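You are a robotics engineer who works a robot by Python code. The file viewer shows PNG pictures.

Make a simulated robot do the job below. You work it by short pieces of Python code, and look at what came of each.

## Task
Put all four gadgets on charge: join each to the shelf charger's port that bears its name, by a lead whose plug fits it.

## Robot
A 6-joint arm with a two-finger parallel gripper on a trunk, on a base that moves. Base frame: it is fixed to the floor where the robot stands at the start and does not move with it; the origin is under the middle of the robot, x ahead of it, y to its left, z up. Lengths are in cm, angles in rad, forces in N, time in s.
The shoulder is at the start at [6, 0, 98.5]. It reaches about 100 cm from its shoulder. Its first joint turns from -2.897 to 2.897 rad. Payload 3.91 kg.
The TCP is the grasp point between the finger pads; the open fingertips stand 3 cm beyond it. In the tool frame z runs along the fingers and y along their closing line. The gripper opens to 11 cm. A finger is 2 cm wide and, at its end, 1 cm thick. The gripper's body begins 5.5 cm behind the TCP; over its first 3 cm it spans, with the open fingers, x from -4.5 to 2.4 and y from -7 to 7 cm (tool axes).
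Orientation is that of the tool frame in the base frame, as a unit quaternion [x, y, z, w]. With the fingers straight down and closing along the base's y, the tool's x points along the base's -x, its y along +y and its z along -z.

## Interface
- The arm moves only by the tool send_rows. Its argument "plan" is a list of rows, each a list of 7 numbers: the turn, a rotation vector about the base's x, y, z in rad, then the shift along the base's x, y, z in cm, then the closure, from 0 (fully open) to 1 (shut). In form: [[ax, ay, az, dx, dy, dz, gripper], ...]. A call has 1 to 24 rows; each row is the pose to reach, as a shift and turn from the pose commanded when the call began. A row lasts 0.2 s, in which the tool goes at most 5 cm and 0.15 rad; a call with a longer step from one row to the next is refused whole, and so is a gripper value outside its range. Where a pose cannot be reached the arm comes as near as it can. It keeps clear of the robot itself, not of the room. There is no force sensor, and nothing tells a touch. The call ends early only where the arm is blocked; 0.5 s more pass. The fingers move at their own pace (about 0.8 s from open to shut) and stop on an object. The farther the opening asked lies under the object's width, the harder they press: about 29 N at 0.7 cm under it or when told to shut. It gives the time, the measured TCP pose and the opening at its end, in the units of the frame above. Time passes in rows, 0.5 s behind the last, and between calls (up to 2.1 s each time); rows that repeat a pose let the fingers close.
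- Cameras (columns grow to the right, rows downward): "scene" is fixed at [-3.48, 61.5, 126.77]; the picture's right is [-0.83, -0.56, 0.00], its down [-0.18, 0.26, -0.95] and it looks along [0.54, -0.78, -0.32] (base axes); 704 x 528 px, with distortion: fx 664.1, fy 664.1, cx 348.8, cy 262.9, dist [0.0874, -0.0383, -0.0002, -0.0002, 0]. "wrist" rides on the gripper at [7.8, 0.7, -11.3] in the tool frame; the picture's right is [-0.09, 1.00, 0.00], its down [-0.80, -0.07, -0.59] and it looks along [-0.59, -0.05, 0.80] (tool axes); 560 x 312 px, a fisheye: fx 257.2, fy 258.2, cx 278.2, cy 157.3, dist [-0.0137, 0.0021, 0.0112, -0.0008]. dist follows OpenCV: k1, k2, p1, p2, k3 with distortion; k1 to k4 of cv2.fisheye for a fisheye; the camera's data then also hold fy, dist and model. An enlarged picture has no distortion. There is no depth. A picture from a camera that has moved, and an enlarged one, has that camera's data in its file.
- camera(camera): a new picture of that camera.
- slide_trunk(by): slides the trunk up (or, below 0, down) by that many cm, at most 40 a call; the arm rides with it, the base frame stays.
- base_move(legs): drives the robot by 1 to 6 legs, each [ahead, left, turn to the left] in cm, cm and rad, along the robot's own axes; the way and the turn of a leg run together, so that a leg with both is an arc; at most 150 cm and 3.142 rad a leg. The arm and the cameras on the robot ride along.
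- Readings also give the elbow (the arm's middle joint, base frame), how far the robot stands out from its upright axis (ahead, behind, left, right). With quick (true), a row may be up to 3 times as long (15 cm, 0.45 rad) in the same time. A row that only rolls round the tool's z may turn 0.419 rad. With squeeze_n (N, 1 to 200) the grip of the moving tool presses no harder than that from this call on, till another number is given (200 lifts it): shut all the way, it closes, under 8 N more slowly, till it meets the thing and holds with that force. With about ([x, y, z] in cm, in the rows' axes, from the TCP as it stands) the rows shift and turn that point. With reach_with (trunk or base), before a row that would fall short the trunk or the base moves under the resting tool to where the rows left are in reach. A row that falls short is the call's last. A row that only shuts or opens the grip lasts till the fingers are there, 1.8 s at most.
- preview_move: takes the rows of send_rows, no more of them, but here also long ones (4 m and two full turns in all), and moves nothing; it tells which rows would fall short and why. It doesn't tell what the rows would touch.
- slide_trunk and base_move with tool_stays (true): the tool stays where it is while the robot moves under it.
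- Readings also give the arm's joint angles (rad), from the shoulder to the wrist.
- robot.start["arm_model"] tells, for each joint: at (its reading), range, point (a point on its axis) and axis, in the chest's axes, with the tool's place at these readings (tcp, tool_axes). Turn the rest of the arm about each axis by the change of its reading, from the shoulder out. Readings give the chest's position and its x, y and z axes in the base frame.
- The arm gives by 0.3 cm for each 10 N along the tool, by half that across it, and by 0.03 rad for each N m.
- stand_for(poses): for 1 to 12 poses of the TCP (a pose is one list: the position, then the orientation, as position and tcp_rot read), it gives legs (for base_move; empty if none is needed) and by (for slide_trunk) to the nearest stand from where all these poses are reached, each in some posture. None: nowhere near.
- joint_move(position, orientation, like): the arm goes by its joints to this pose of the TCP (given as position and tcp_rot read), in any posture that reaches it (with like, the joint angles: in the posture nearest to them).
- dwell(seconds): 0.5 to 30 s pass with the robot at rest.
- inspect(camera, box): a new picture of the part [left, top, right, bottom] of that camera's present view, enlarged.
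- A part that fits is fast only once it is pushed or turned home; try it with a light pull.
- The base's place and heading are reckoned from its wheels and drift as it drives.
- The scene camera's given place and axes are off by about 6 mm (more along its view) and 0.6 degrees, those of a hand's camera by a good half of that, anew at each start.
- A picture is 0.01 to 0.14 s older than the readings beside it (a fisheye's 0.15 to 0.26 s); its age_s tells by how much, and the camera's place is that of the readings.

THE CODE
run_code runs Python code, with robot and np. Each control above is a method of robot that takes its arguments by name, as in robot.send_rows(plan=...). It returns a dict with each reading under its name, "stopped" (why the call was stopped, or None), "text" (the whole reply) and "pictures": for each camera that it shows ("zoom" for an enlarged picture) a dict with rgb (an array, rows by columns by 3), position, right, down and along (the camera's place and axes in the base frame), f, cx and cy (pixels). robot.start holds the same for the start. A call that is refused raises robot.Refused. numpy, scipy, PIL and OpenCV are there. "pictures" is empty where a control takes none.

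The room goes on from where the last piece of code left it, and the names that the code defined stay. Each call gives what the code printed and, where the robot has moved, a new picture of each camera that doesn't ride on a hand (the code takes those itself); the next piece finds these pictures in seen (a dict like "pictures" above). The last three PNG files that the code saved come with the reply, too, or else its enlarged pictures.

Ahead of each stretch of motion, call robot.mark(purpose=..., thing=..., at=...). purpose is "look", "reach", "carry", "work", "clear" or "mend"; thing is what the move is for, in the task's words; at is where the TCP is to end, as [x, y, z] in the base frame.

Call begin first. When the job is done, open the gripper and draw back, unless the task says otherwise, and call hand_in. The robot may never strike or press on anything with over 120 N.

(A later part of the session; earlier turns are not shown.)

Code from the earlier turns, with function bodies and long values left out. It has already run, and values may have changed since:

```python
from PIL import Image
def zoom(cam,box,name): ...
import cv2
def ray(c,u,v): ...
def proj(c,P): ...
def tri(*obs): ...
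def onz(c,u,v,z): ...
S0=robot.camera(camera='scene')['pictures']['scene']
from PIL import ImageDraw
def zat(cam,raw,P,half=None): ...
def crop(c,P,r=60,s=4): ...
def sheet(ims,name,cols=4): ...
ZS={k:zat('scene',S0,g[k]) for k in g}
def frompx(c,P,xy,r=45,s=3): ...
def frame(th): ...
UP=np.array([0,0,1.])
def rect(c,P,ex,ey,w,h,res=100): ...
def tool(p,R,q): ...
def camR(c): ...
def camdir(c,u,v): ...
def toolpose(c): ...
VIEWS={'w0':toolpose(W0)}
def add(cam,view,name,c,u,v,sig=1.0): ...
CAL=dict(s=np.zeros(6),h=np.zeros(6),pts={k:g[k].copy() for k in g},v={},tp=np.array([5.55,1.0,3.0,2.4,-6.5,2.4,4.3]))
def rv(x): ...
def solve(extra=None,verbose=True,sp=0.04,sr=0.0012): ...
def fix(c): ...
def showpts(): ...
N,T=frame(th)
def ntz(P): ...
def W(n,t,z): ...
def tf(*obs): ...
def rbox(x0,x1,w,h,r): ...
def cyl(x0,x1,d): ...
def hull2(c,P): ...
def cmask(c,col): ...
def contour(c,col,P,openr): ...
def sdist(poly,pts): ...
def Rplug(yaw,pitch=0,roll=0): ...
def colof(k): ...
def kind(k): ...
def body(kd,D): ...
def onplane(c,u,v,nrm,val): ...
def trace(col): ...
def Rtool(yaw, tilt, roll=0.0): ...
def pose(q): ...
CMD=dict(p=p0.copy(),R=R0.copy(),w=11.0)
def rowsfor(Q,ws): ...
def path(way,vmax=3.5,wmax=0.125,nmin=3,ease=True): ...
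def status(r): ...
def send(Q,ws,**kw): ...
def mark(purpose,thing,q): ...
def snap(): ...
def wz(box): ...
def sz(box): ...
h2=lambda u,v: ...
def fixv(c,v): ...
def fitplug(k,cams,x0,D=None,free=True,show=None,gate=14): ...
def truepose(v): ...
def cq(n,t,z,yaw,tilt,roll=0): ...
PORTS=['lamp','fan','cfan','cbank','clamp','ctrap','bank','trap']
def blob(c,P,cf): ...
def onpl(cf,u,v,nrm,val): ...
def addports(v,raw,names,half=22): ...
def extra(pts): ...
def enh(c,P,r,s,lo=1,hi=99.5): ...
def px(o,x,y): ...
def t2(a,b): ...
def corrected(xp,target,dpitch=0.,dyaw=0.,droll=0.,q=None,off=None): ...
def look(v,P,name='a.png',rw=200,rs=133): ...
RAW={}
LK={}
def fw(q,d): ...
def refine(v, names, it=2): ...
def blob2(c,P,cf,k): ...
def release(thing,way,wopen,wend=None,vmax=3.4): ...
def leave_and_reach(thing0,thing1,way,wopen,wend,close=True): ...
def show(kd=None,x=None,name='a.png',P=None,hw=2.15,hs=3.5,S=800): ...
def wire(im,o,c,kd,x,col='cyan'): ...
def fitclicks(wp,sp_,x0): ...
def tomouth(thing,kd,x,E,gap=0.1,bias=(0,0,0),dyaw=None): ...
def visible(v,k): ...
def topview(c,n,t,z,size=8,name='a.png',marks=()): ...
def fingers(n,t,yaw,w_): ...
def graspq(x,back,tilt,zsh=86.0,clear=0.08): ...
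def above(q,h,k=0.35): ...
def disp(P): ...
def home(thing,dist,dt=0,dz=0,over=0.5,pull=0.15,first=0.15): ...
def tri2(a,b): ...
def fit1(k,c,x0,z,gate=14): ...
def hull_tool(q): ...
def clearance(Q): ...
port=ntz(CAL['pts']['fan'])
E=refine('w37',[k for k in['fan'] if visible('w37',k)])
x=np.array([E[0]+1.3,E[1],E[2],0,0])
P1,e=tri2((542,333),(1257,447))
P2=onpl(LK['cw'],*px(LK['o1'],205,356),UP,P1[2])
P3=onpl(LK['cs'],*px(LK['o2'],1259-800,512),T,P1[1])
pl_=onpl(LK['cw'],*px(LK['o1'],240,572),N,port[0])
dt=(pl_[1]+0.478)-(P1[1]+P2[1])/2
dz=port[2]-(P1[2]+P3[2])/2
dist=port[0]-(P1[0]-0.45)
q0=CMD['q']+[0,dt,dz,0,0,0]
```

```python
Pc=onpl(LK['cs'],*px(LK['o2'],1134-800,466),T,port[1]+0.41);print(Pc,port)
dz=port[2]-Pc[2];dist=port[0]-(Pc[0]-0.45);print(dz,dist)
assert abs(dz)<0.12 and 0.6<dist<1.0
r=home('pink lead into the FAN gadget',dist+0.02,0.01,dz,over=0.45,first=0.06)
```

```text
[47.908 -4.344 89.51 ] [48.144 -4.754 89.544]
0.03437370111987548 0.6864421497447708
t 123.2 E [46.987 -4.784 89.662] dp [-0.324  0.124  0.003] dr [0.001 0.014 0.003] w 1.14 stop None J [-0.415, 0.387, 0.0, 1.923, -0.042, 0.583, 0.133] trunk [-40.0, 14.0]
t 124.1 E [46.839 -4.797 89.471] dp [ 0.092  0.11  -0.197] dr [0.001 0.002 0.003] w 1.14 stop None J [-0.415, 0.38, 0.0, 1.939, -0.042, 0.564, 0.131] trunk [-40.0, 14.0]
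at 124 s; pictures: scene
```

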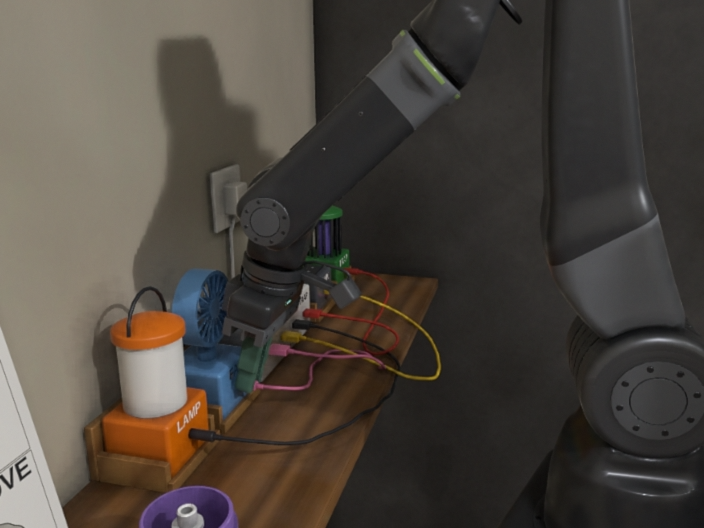

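```python
look('w39',port-[1.3,0,0])
E=refine('w39',[k for k in['lamp'] if False])
show('C',np.concatenate([port,[0,0]]),'a.png');print(disp(port))
show(name='b.png',P=port-[0.2,0,0],hw=1.2,hs=1.8)
Image.fromarray(LK['w']['rgb']).resize((1120,624),Image.LANCZOS).save('w.png')
```

```text
cam-cmd [0.    0.222 0.033]
w39 ports [] rms None E [46.748 -4.687 89.701] E-cmd [-0.004  0.225  0.032] dr [-0.     0.001  0.005]
[(419, 566), (1065, 381)]
at 124 s; pictures: a.png, b.png, w.png
```

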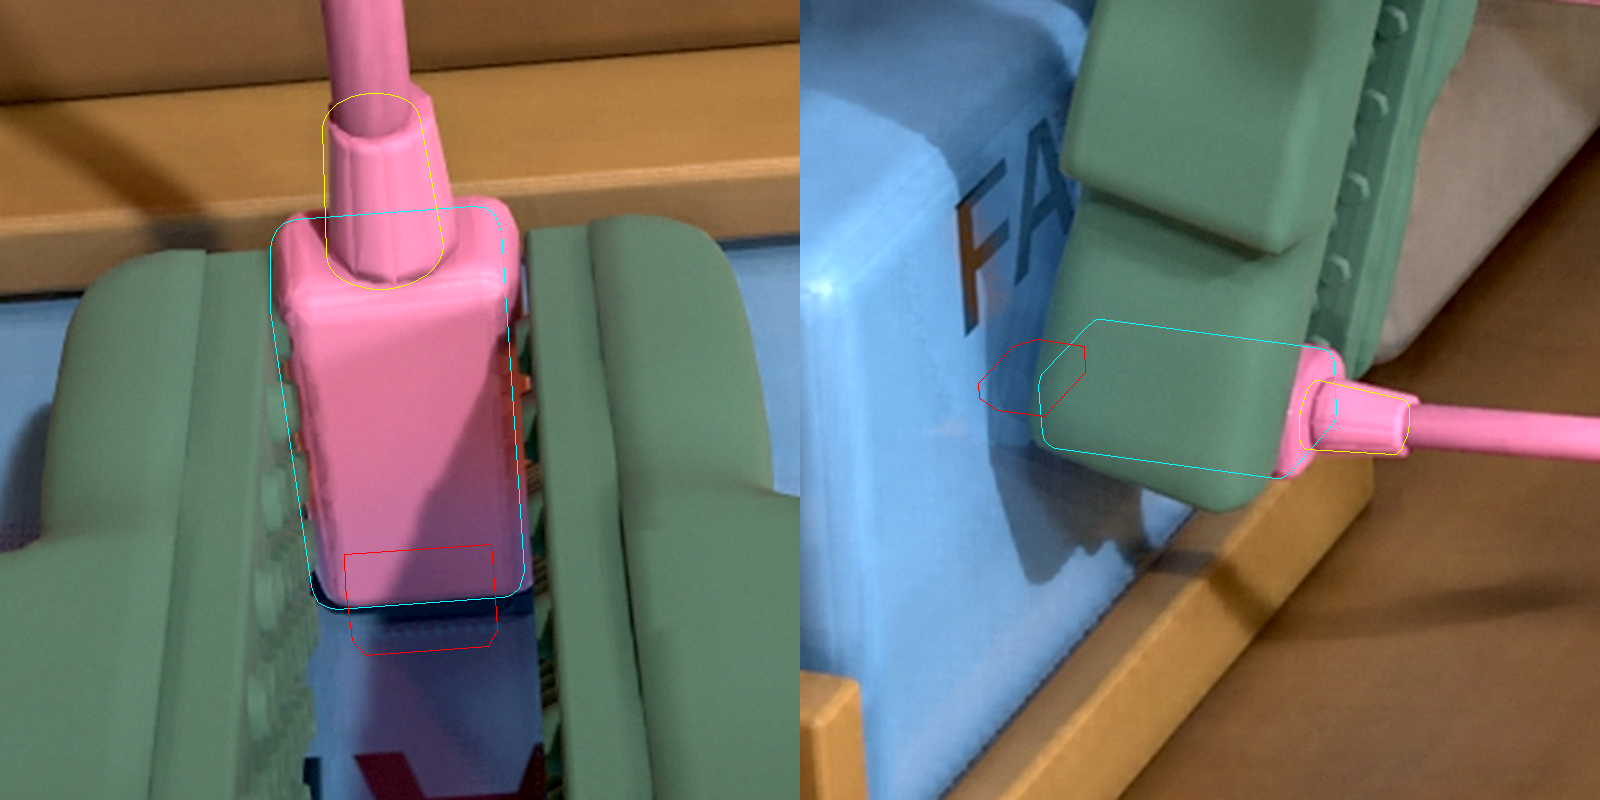

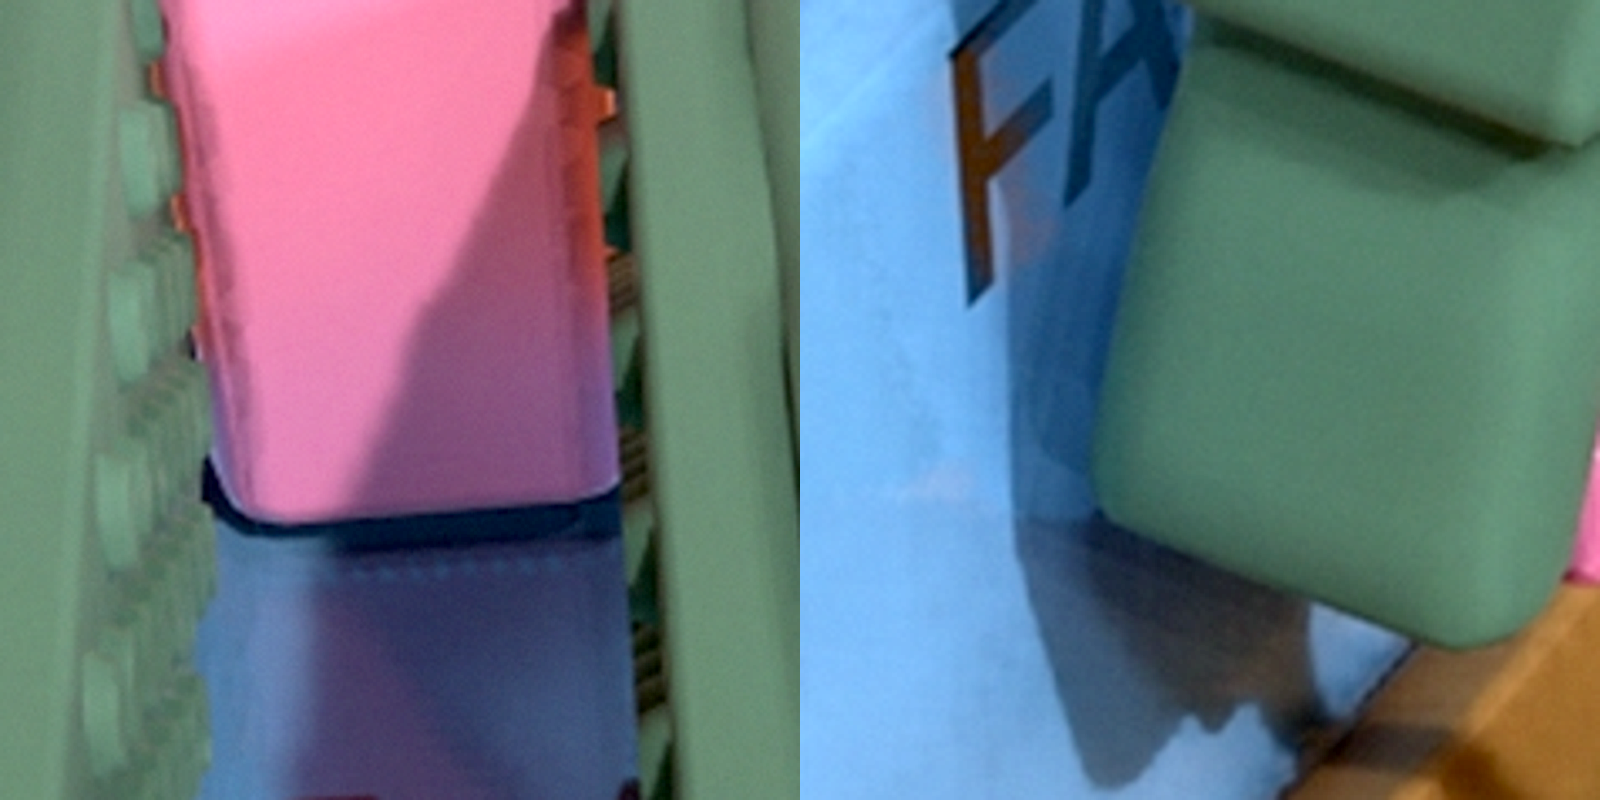

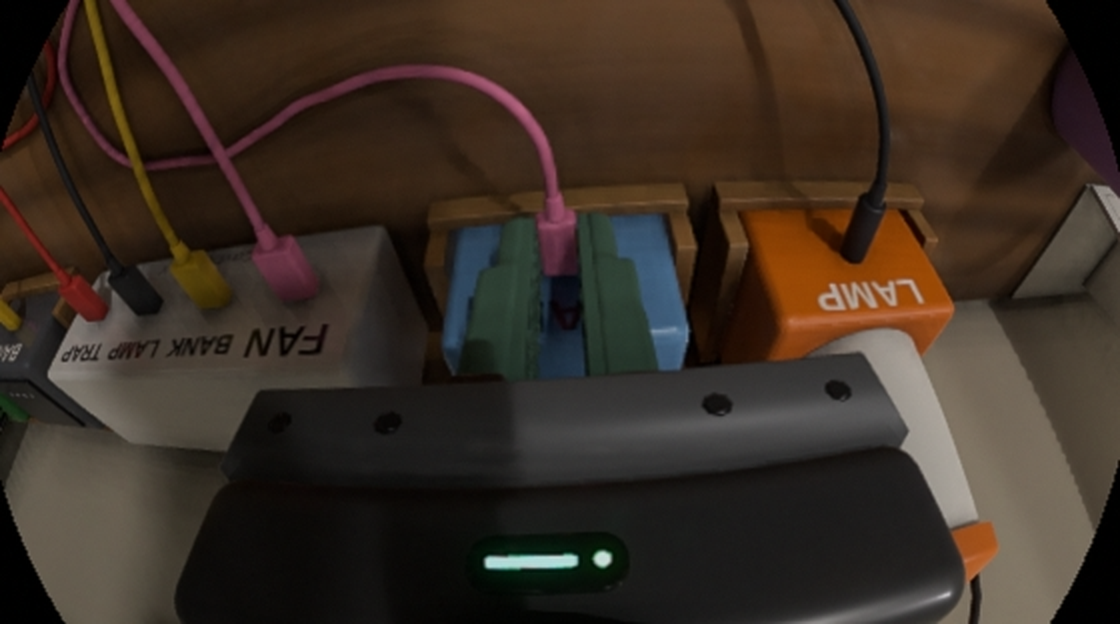

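```python
def shift(c0,c1,P,w_,h_,res=80):
    a_=np.array(rect(fix(c0),P,-T,-UP,w_,h_,res)).astype(np.float32).mean(2);b_=np.array(rect(fix(c1),P,-T,-UP,w_,h_,res)).astype(np.float32).mean(2)
    return a_,b_
now=zat('scene',fix(LK['s']),CAL['pts']['fan'])
Pf=CAL['pts']['fan']+1.6*T+1.4*UP
ims=[]
for c in(ZS['fan'],now):
    im,o_=enh(fix(c),Pf,130,3);d=ImageDraw.Draw(im)
    for g_ in range(0,780,60):d.line([(g_,0),(g_,780)],fill='red');d.line([(0,g_),(780,g_)],fill='red')
    ims.append(im);print(o_,proj(fix(c),Pf),c['f'])
sheet(ims,'a.png')
```

```text
(195, 114, 3) [[325.397 244.49 ]] 3979.4
(184, 108, 3) [[313.697 238.19 ]] 3979.4
at 124 s; pictures: a.png
```

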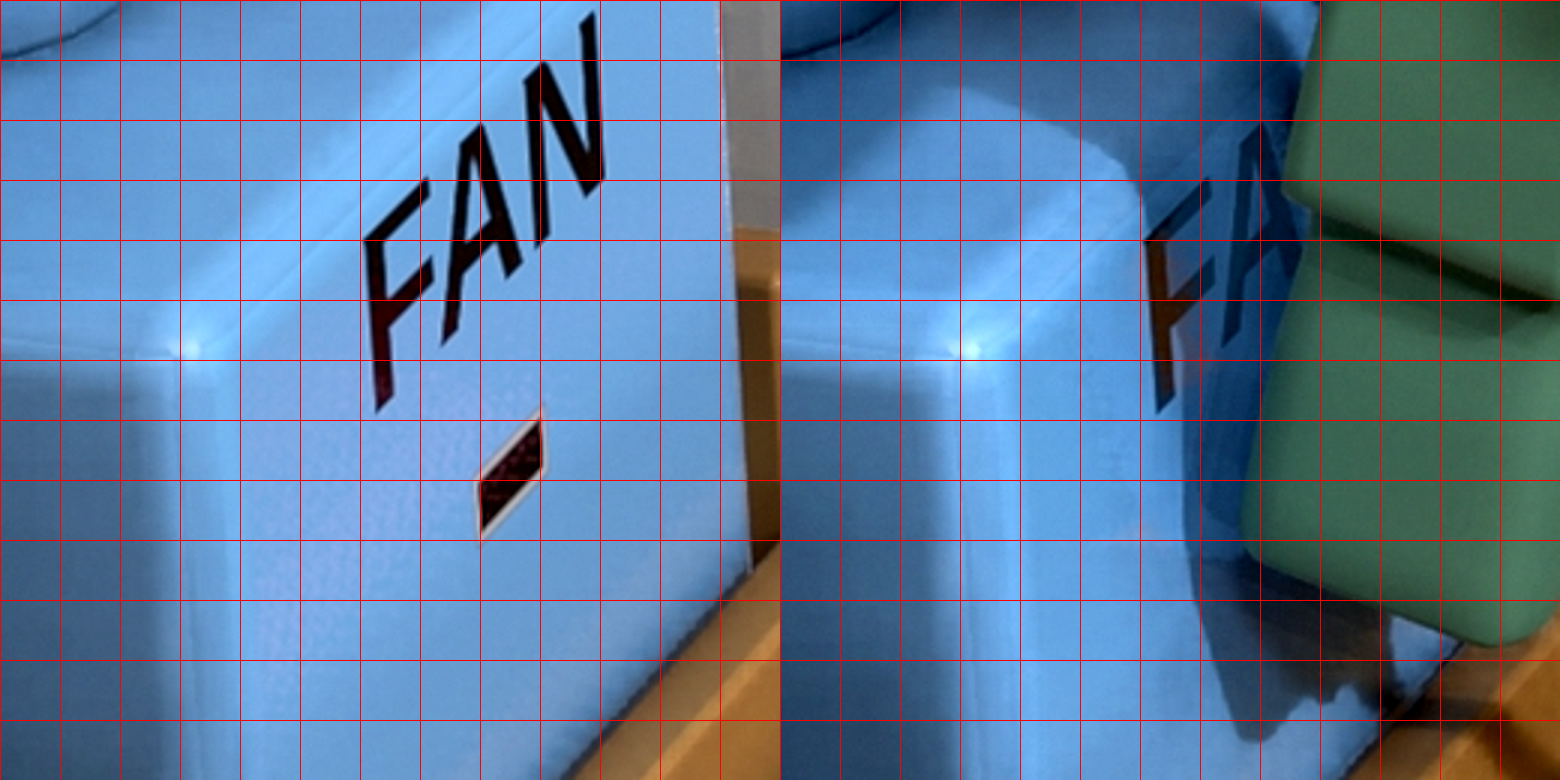

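```python
before=now;qq=CMD['q'].copy()
mark('work','pink lead into the FAN gadget',fw(qq,0.2))
r=send([fw(qq,0.4),fw(qq,0.75),fw(qq,0.75)],0)
```

```text
t 124.7 E [47.075 -4.739 89.642] dp [-0.386  0.168 -0.017] dr [0.001 0.014 0.001] w 1.14 stop None J [-0.415, 0.389, 0.0, 1.922, -0.042, 0.585, 0.129] trunk [-40.0, 14.0]
at 125 s; pictures: scene
```

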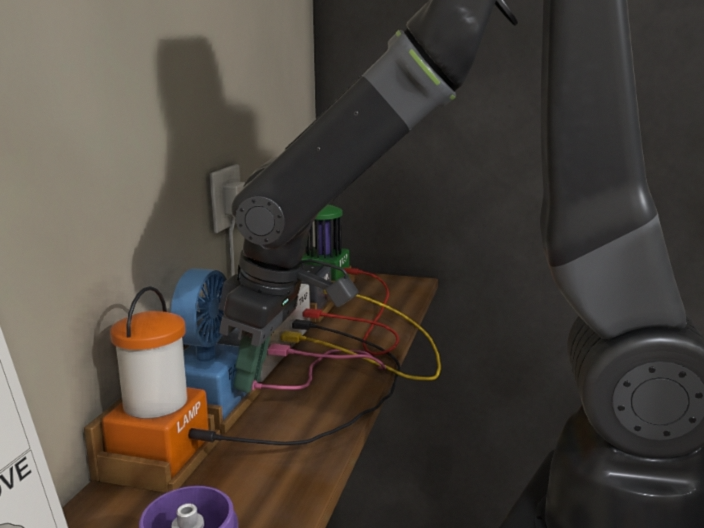

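```python
pressed=zat('scene',fix(LK['s']),CAL['pts']['fan'])
def track(c0,c1,P,r_=14):
    u,v=proj(fix(c0),P)[0];u=int(u);v=int(v);s=4
    f_=lambda c,R:cv2.resize(np.ascontiguousarray(c['rgb'][v-R:v+R,u-R:u+R]).astype(np.float32),None,fx=s,fy=s,interpolation=cv2.INTER_CUBIC)
    m=cv2.matchTemplate(f_(c1,r_+14),f_(c0,r_),cv2.TM_CCOEFF_NORMED);_,mx,_,(x,y)=cv2.minMaxLoc(m)
    k=np.diff(proj(fix(c0),[P,P+N]),axis=0)[0];d=np.array([x/s-14,y/s-14])
    return 'dn %.3f (px %s, score %.2f)'%(d@k/(k@k),d,mx)
Prel=W(45.3,-4.75,89.55);Pfan=CAL['pts']['fan']+1.9*T+1.1*UP
print('plug',track(before,pressed,Prel,24),'fan',track(before,pressed,Pfan,20))
sheet([enh(fix(c),W(46.9,-4.5,89.9),170,2)[0] for c in(before,pressed)],'a.png')
```

```text
plug dn 0.191 (px [-8.75 -3.  ], score 0.99) fan dn 0.128 (px [-6.   -1.25], score 0.99)
at 125 s; pictures: a.png
```

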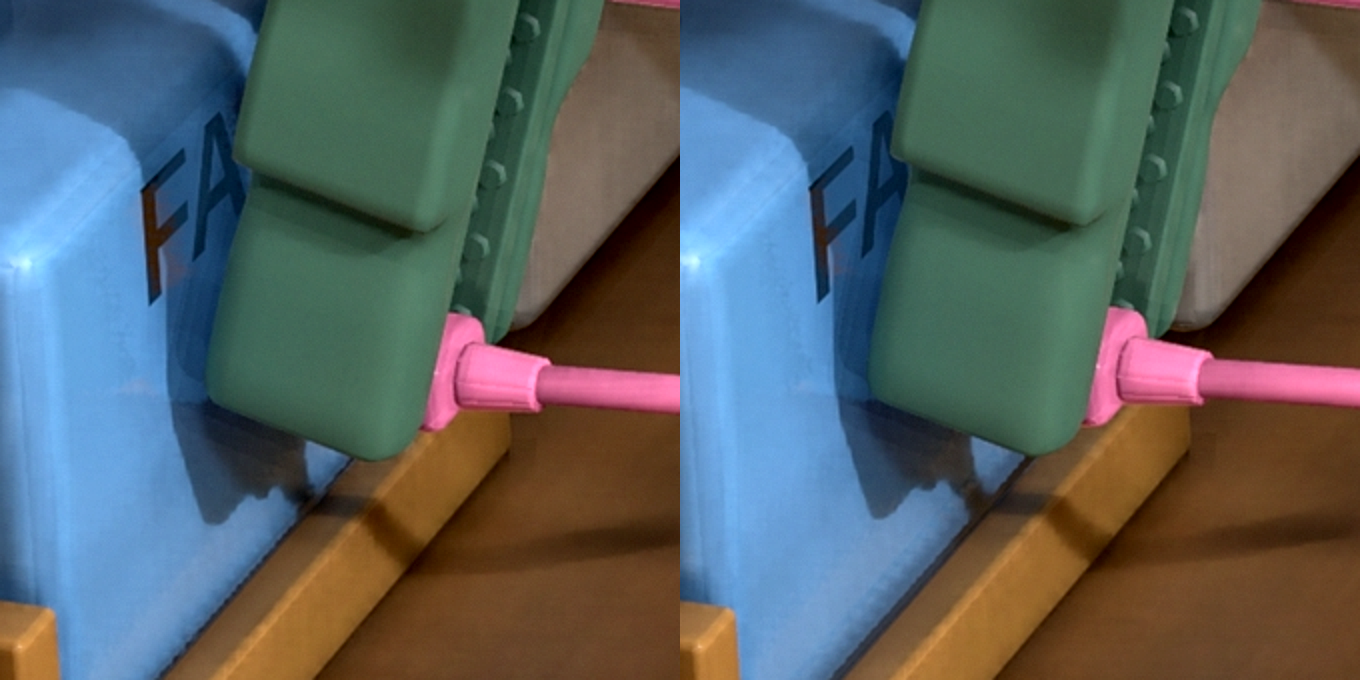

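```python
mark('work','pink lead, light pull at the FAN gadget',qq)
r=send([fw(qq,0.3),qq,qq],0)
```

```text
t 125.4 E [46.978 -4.76  89.694] dp [0.219 0.142 0.023] dr [ 0.002 -0.003  0.005] w 1.14 stop None J [-0.417, 0.38, 0.0, 1.941, -0.047, 0.557, 0.136] trunk [-40.0, 14.0]
at 125 s; pictures: scene
```

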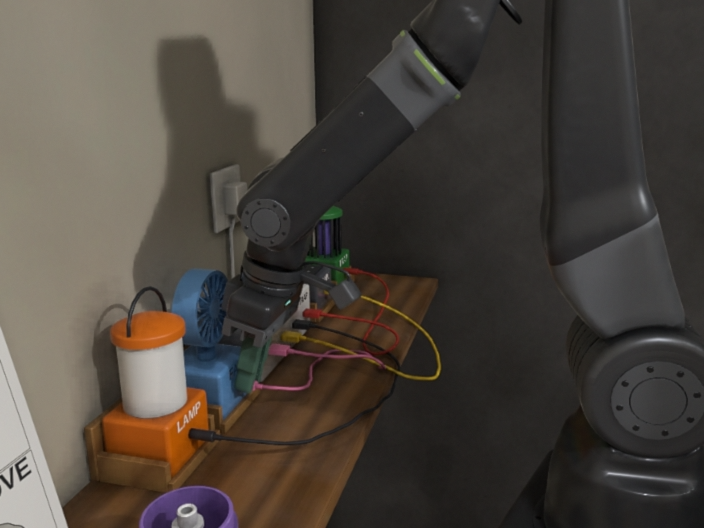

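```python
pulled=zat('scene',fix(LK['s']),CAL['pts']['fan'])
print('vs pressed: plug',track(pressed,pulled,Prel+0.19*N,24),'fan',track(pressed,pulled,Pfan+0.13*N,20))
print('vs before: plug',track(before,pulled,Prel,24),'fan',track(before,pulled,Pfan,20))
look('w40',port-[1.3,0,0]);show(name='b.png',P=port-[0.2,0,0],hw=1.2,hs=1.8)
```

```text
vs pressed: plug dn -0.114 (px [5.  3.5], score 0.99) fan dn -0.106 (px [5.   0.75], score 0.99)
vs before: plug dn 0.083 (px [-4.    0.25], score 1.00) fan dn 0.022 (px [-1.  -0.5], score 0.99)
cam-cmd [ 0.137  0.156 -0.037]
at 125 s; pictures: a.png, b.png
```

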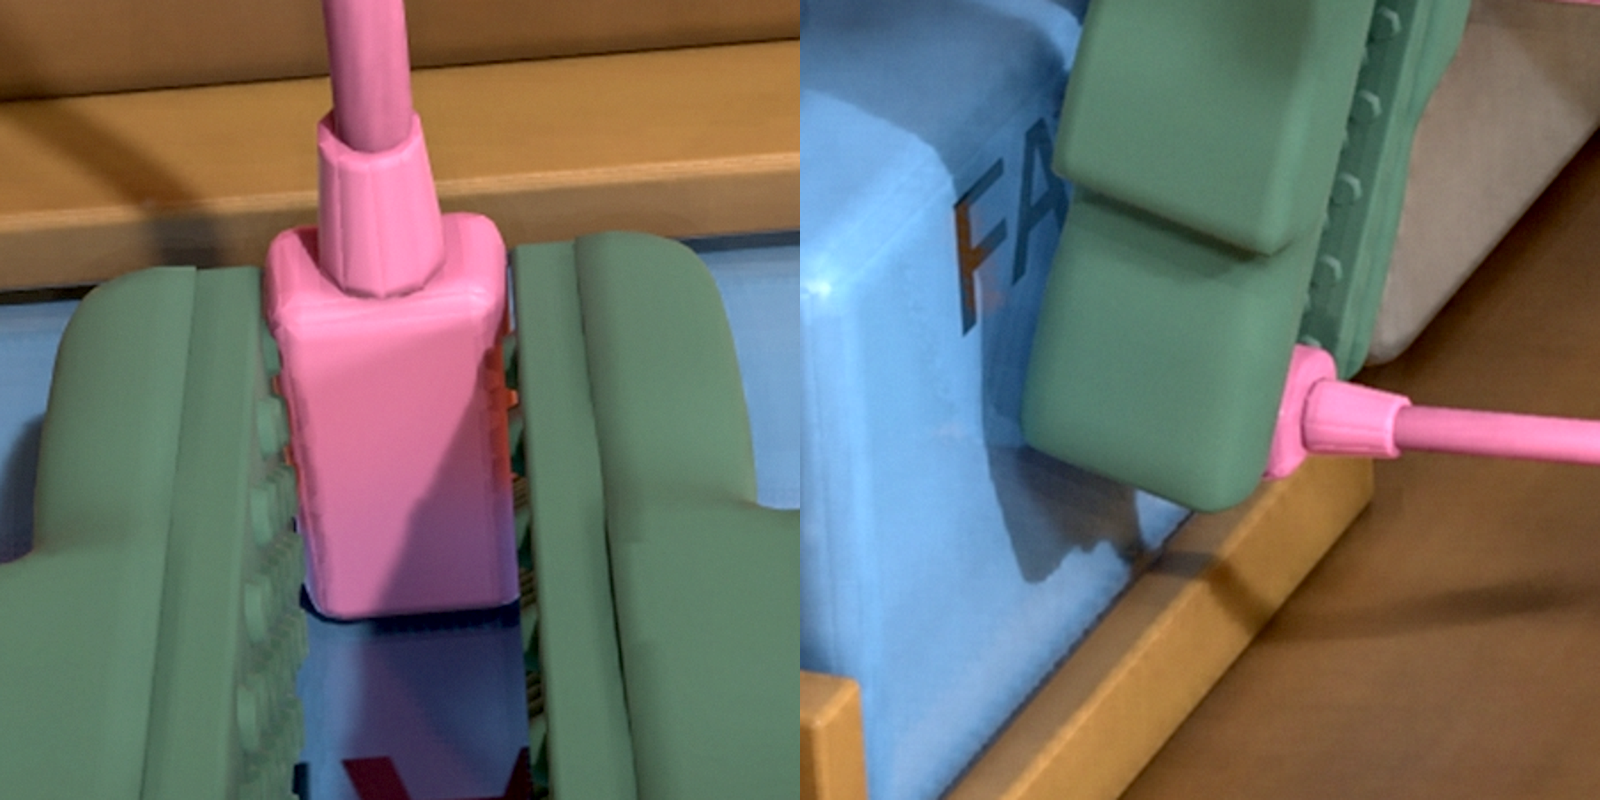

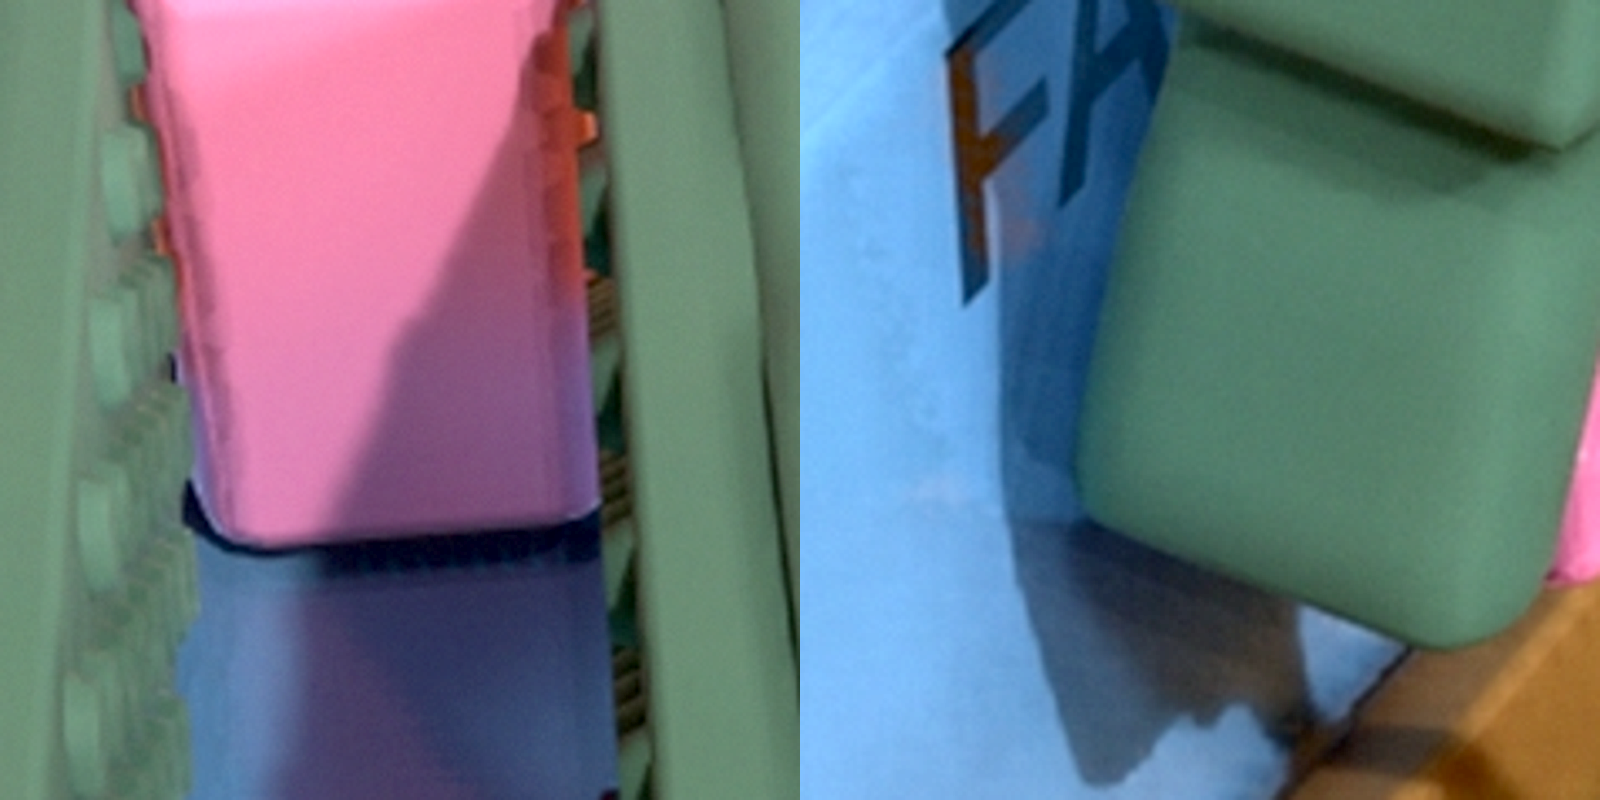

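```python
q=CMD['q'].copy();a_=np.radians(q[4]);up=q+[-3.4*np.sin(a_)-0.3,0,3.4*np.cos(a_),0,0,0]
qe=np.array([38.0,-12,104,0,8,0.])
mark('clear','pink lead',qe)
Q=path([up,qe],vmax=3.0);print(clearance(Q),len(Q))
ws=[2.4]*3+[11.0]*(len(Q)-3);print(Q[:5,:3])
r=send([q]+list(Q),[2.4]+ws)
```

```text
lamp 4.06 fan 1.53 lowest 97.8 9
[[46.594 -4.912 90.226]
 [46.025 -4.912 91.866]
 [44.9   -5.071 94.362]
 [43.539 -5.983 96.752]
 [42.108 -7.349 98.889]]
t 128.8 E [ 38.021 -11.871 103.901] dp [ 0.008  0.125 -0.101] dr [ 0.001 -0.005 -0.001] w 10.95 stop None J [-0.195, 0.037, 0.0, 1.799, 0.019, 1.164, -0.126] trunk [-40.0, 14.0]
at 129 s; pictures: scene
```

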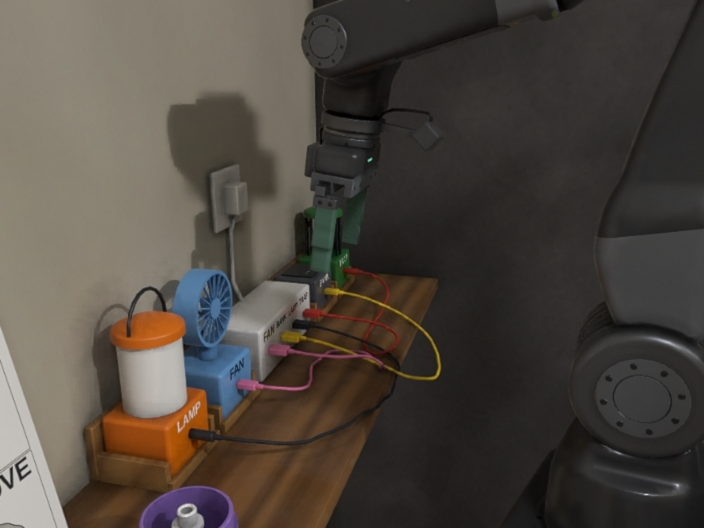

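```python
w_,s_=snap();VIEWS['w41']=toolpose(w_);RAW['w41']=w_;CAL['v']['w41']=np.zeros(6)
Image.fromarray(w_['rgb']).resize((1120,624),Image.LANCZOS).save('w.png')
FS_={k:zat('scene',fix(s_),CAL['pts'][k]) for k in PORTS}
ims=[]
for k in ['lamp','fan','bank','trap']:
    c=fix(FS_[k]);P=CAL['pts'][k]-1.2*N;r_=int(2.6*c['f']/((P-c['position'])@c['along']))
    ims.append(enh(c,P,r_,6,0.5,99)[0].resize((700,700),Image.LANCZOS))
sheet(ims,'a.png',2)
```

```text
at 129 s; pictures: w.png, a.png
```

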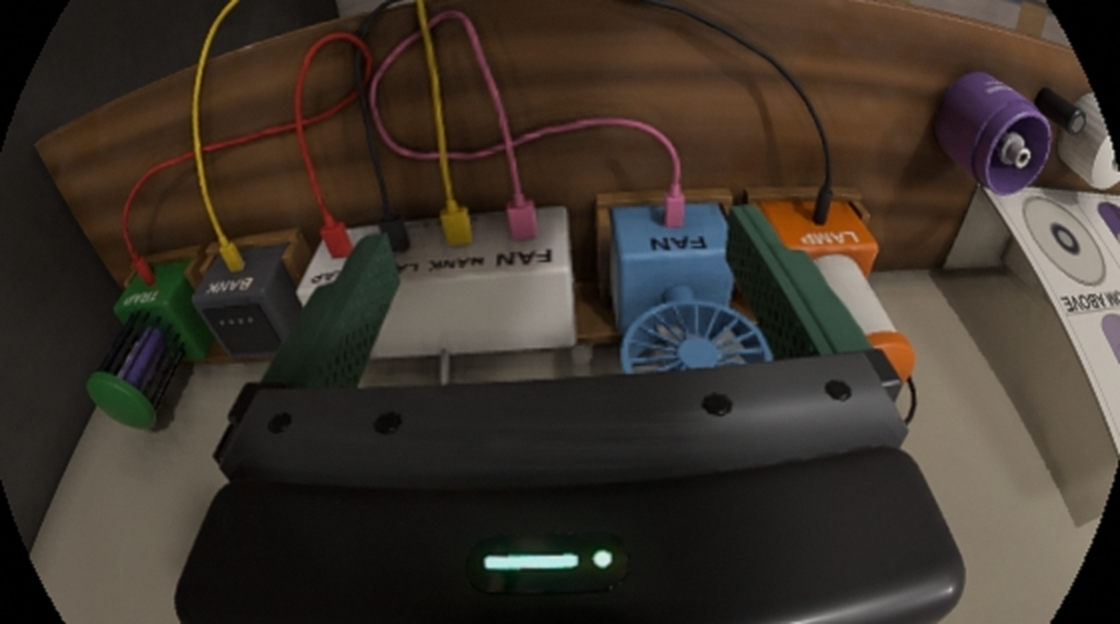

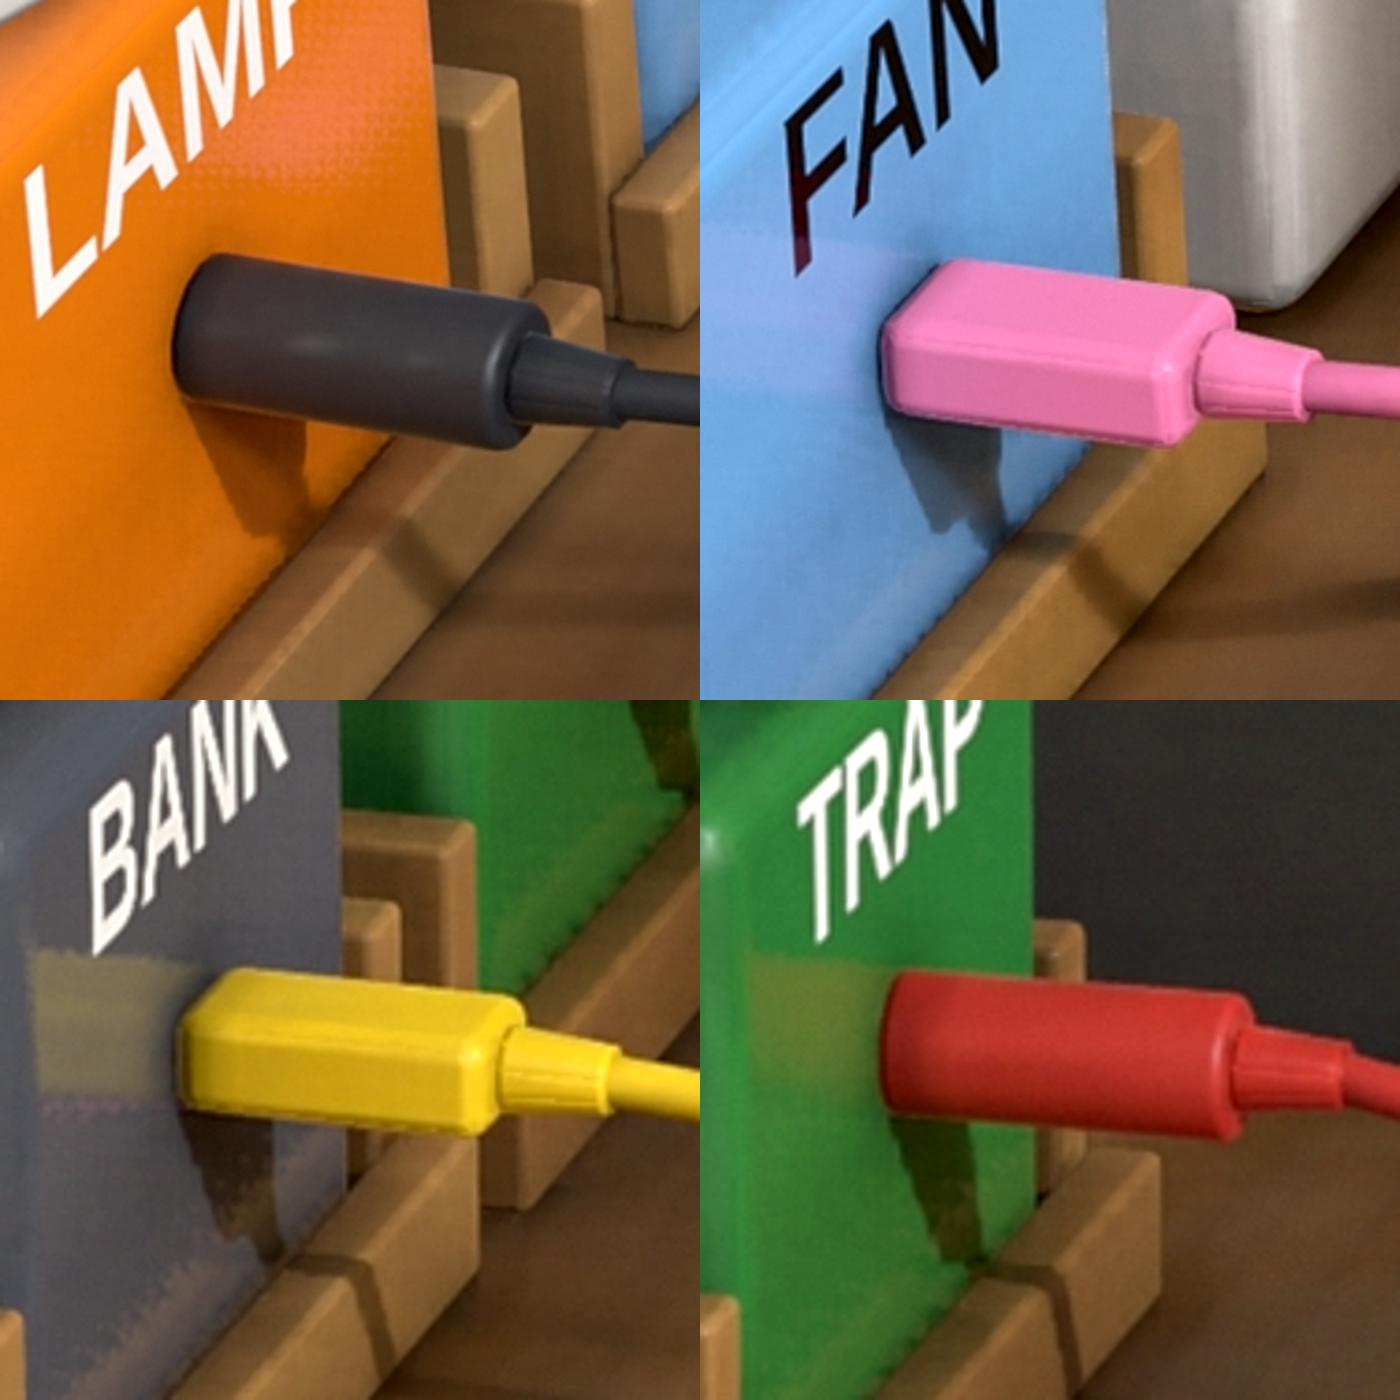

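```python
def gshift(k,off,w_=2.0,h_=1.2):
    # shift of the lettering between the start and now, as a move along the wall normal
    P=CAL['pts'][k]+off[0]*T+off[1]*UP;res=80
    a_=np.array(rect(fix(ZS[k]),P,-T,-UP,w_,h_,res)).astype(np.float32).mean(2)
    best=[]
    for dn in np.arange(-0.15,0.25,0.005):
        b_=np.array(rect(fix(FS_[k]),P+dn*N,-T,-UP,w_,h_,res)).astype(np.float32).mean(2)
        best.append((np.corrcoef(a_.ravel(),b_.ravel())[0,1],dn))
    return max(best)
def profile(k,x0,x1):
    # the plug seen in the upright plane through its axis
    P=CAL['pts'][k];return rect(fix(FS_[k]),P+(x0+x1)/2*N,-N,-UP,abs(x1-x0),1.8,200)
ims=[]
for k,col in(('lamp','black'),('trap','red'),('fan','pink'),('bank','yel')):
    sc,dn=gshift(k,(0,1.45));print(k,'gadget moved %.3f (match %.2f)'%(dn,sc))
    c=fix(FS_[k]);P=CAL['pts'][k]+dn*N
    im=rect(c,P-1.6*N,-N,-UP,4.4,1.8,200);d=ImageDraw.Draw(im)
    for x_ in np.arange(-0.5,3.8,0.5):d.line([((x_+0.6)*200,0),((x_+0.6)*200,360)],fill='white')
    ims.append(im)
for k in('cfan','cbank','clamp','ctrap'):
    im=rect(fix(FS_[k]),CAL['pts'][k]-1.6*N,-N,-UP,4.4,1.8,200);d=ImageDraw.Draw(im)
    for x_ in np.arange(-0.5,3.8,0.5):d.line([((x_+0.6)*200,0),((x_+0.6)*200,360)],fill='white')
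    ims.append(im)
sheet(ims,'a.png',2)
```

```text
lamp gadget moved -0.035 (match 0.97)
trap gadget moved -0.040 (match 0.95)
fan gadget moved -0.105 (match 0.99)
bank gadget moved -0.030 (match 0.99)
at 129 s; pictures: a.png
```

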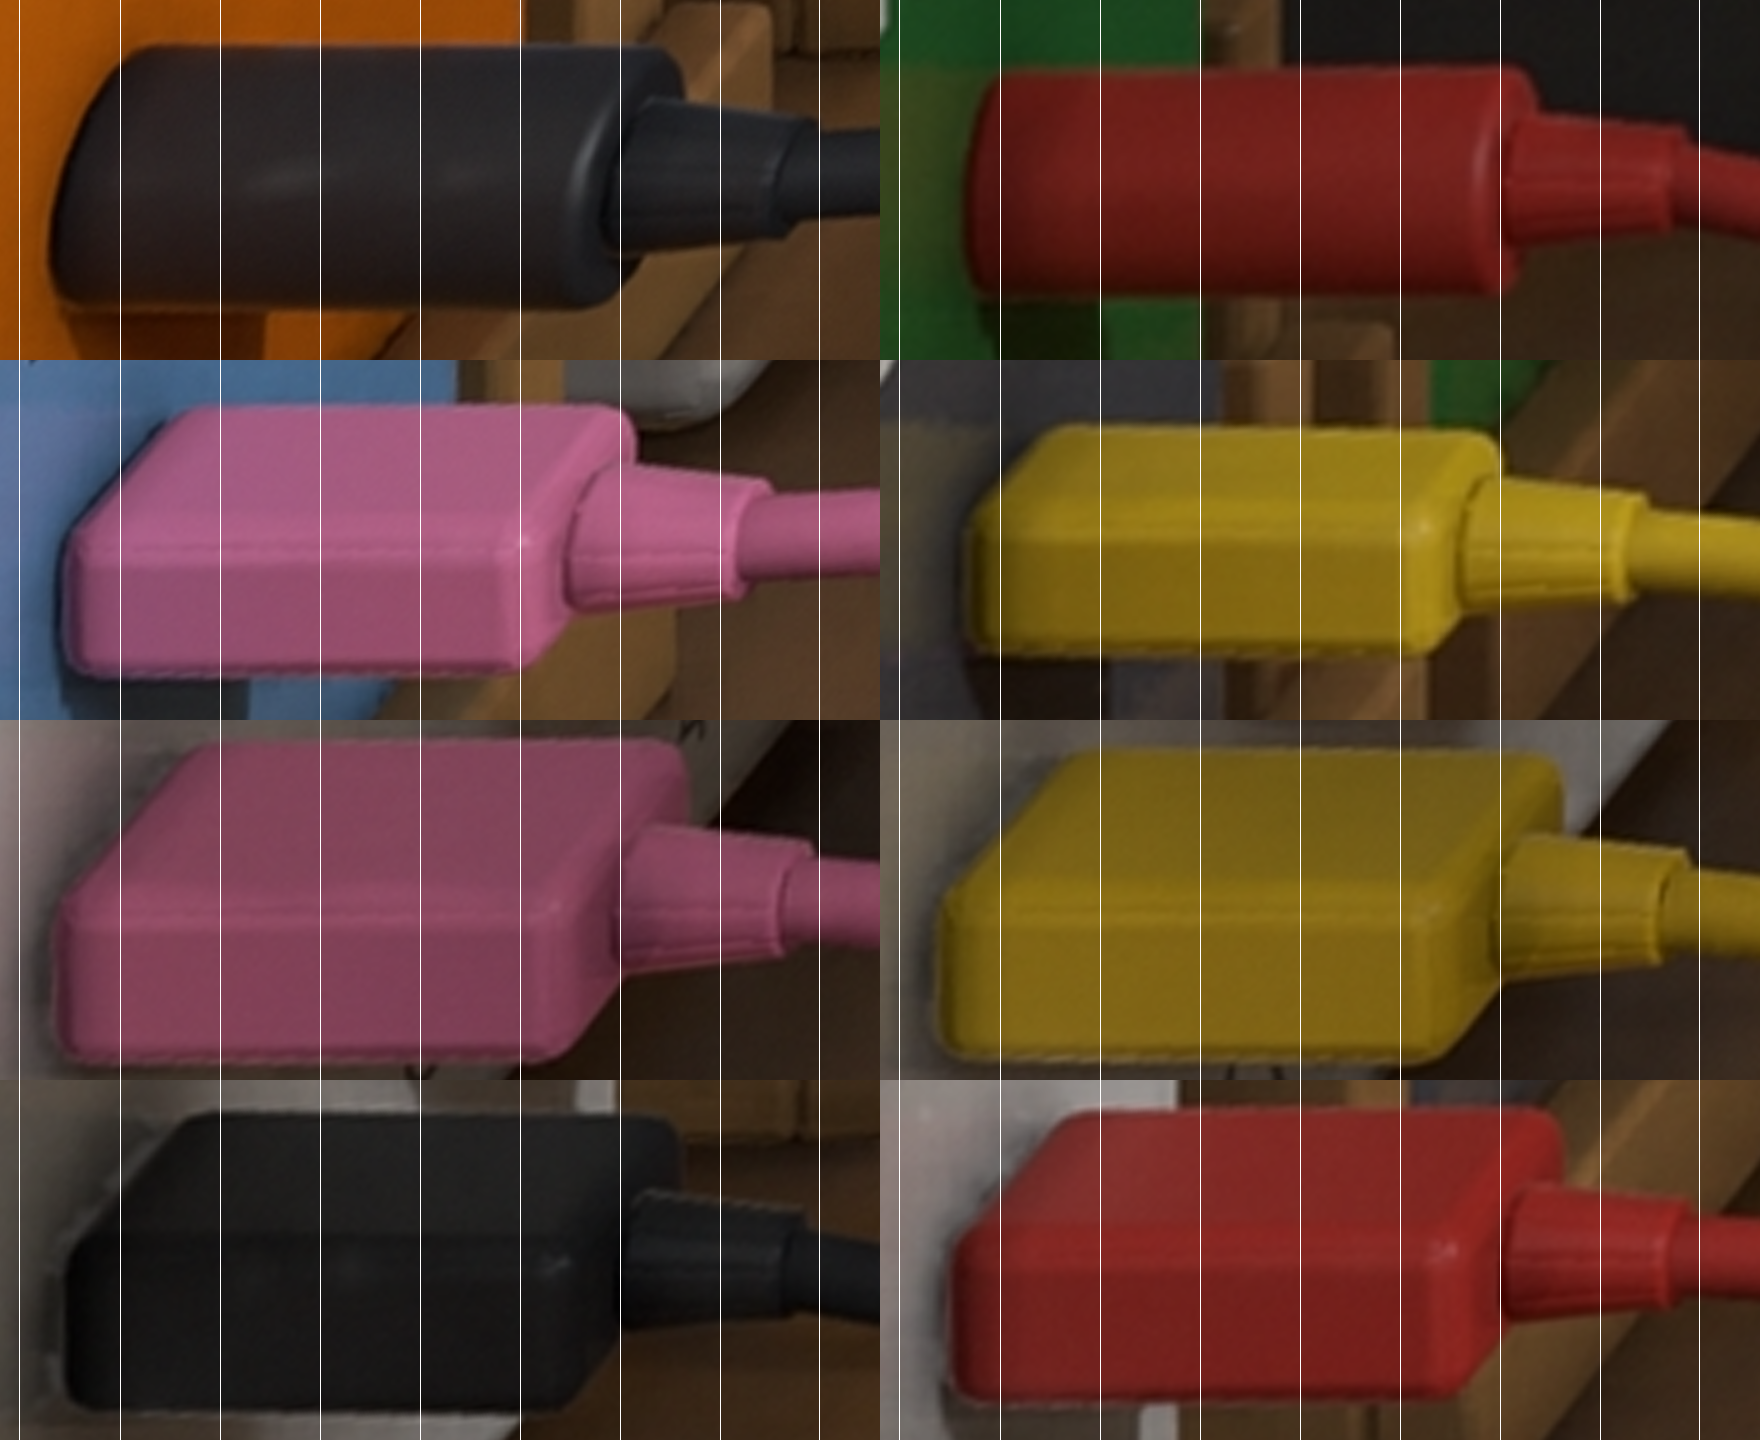

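```python
a_=Image.fromarray(S0['rgb']).crop((0,140,480,528)).resize((960,776),Image.LANCZOS);b_=Image.fromarray(s_['rgb']).crop((0,140,480,528)).resize((960,776),Image.LANCZOS)
sheet([a_,b_],'a.png')
Image.fromarray(sz([180,240,460,450])['rgb']).resize((1408,1050),Image.BICUBIC).save('b.png')
```

```text
at 129 s; pictures: a.png, b.png
```

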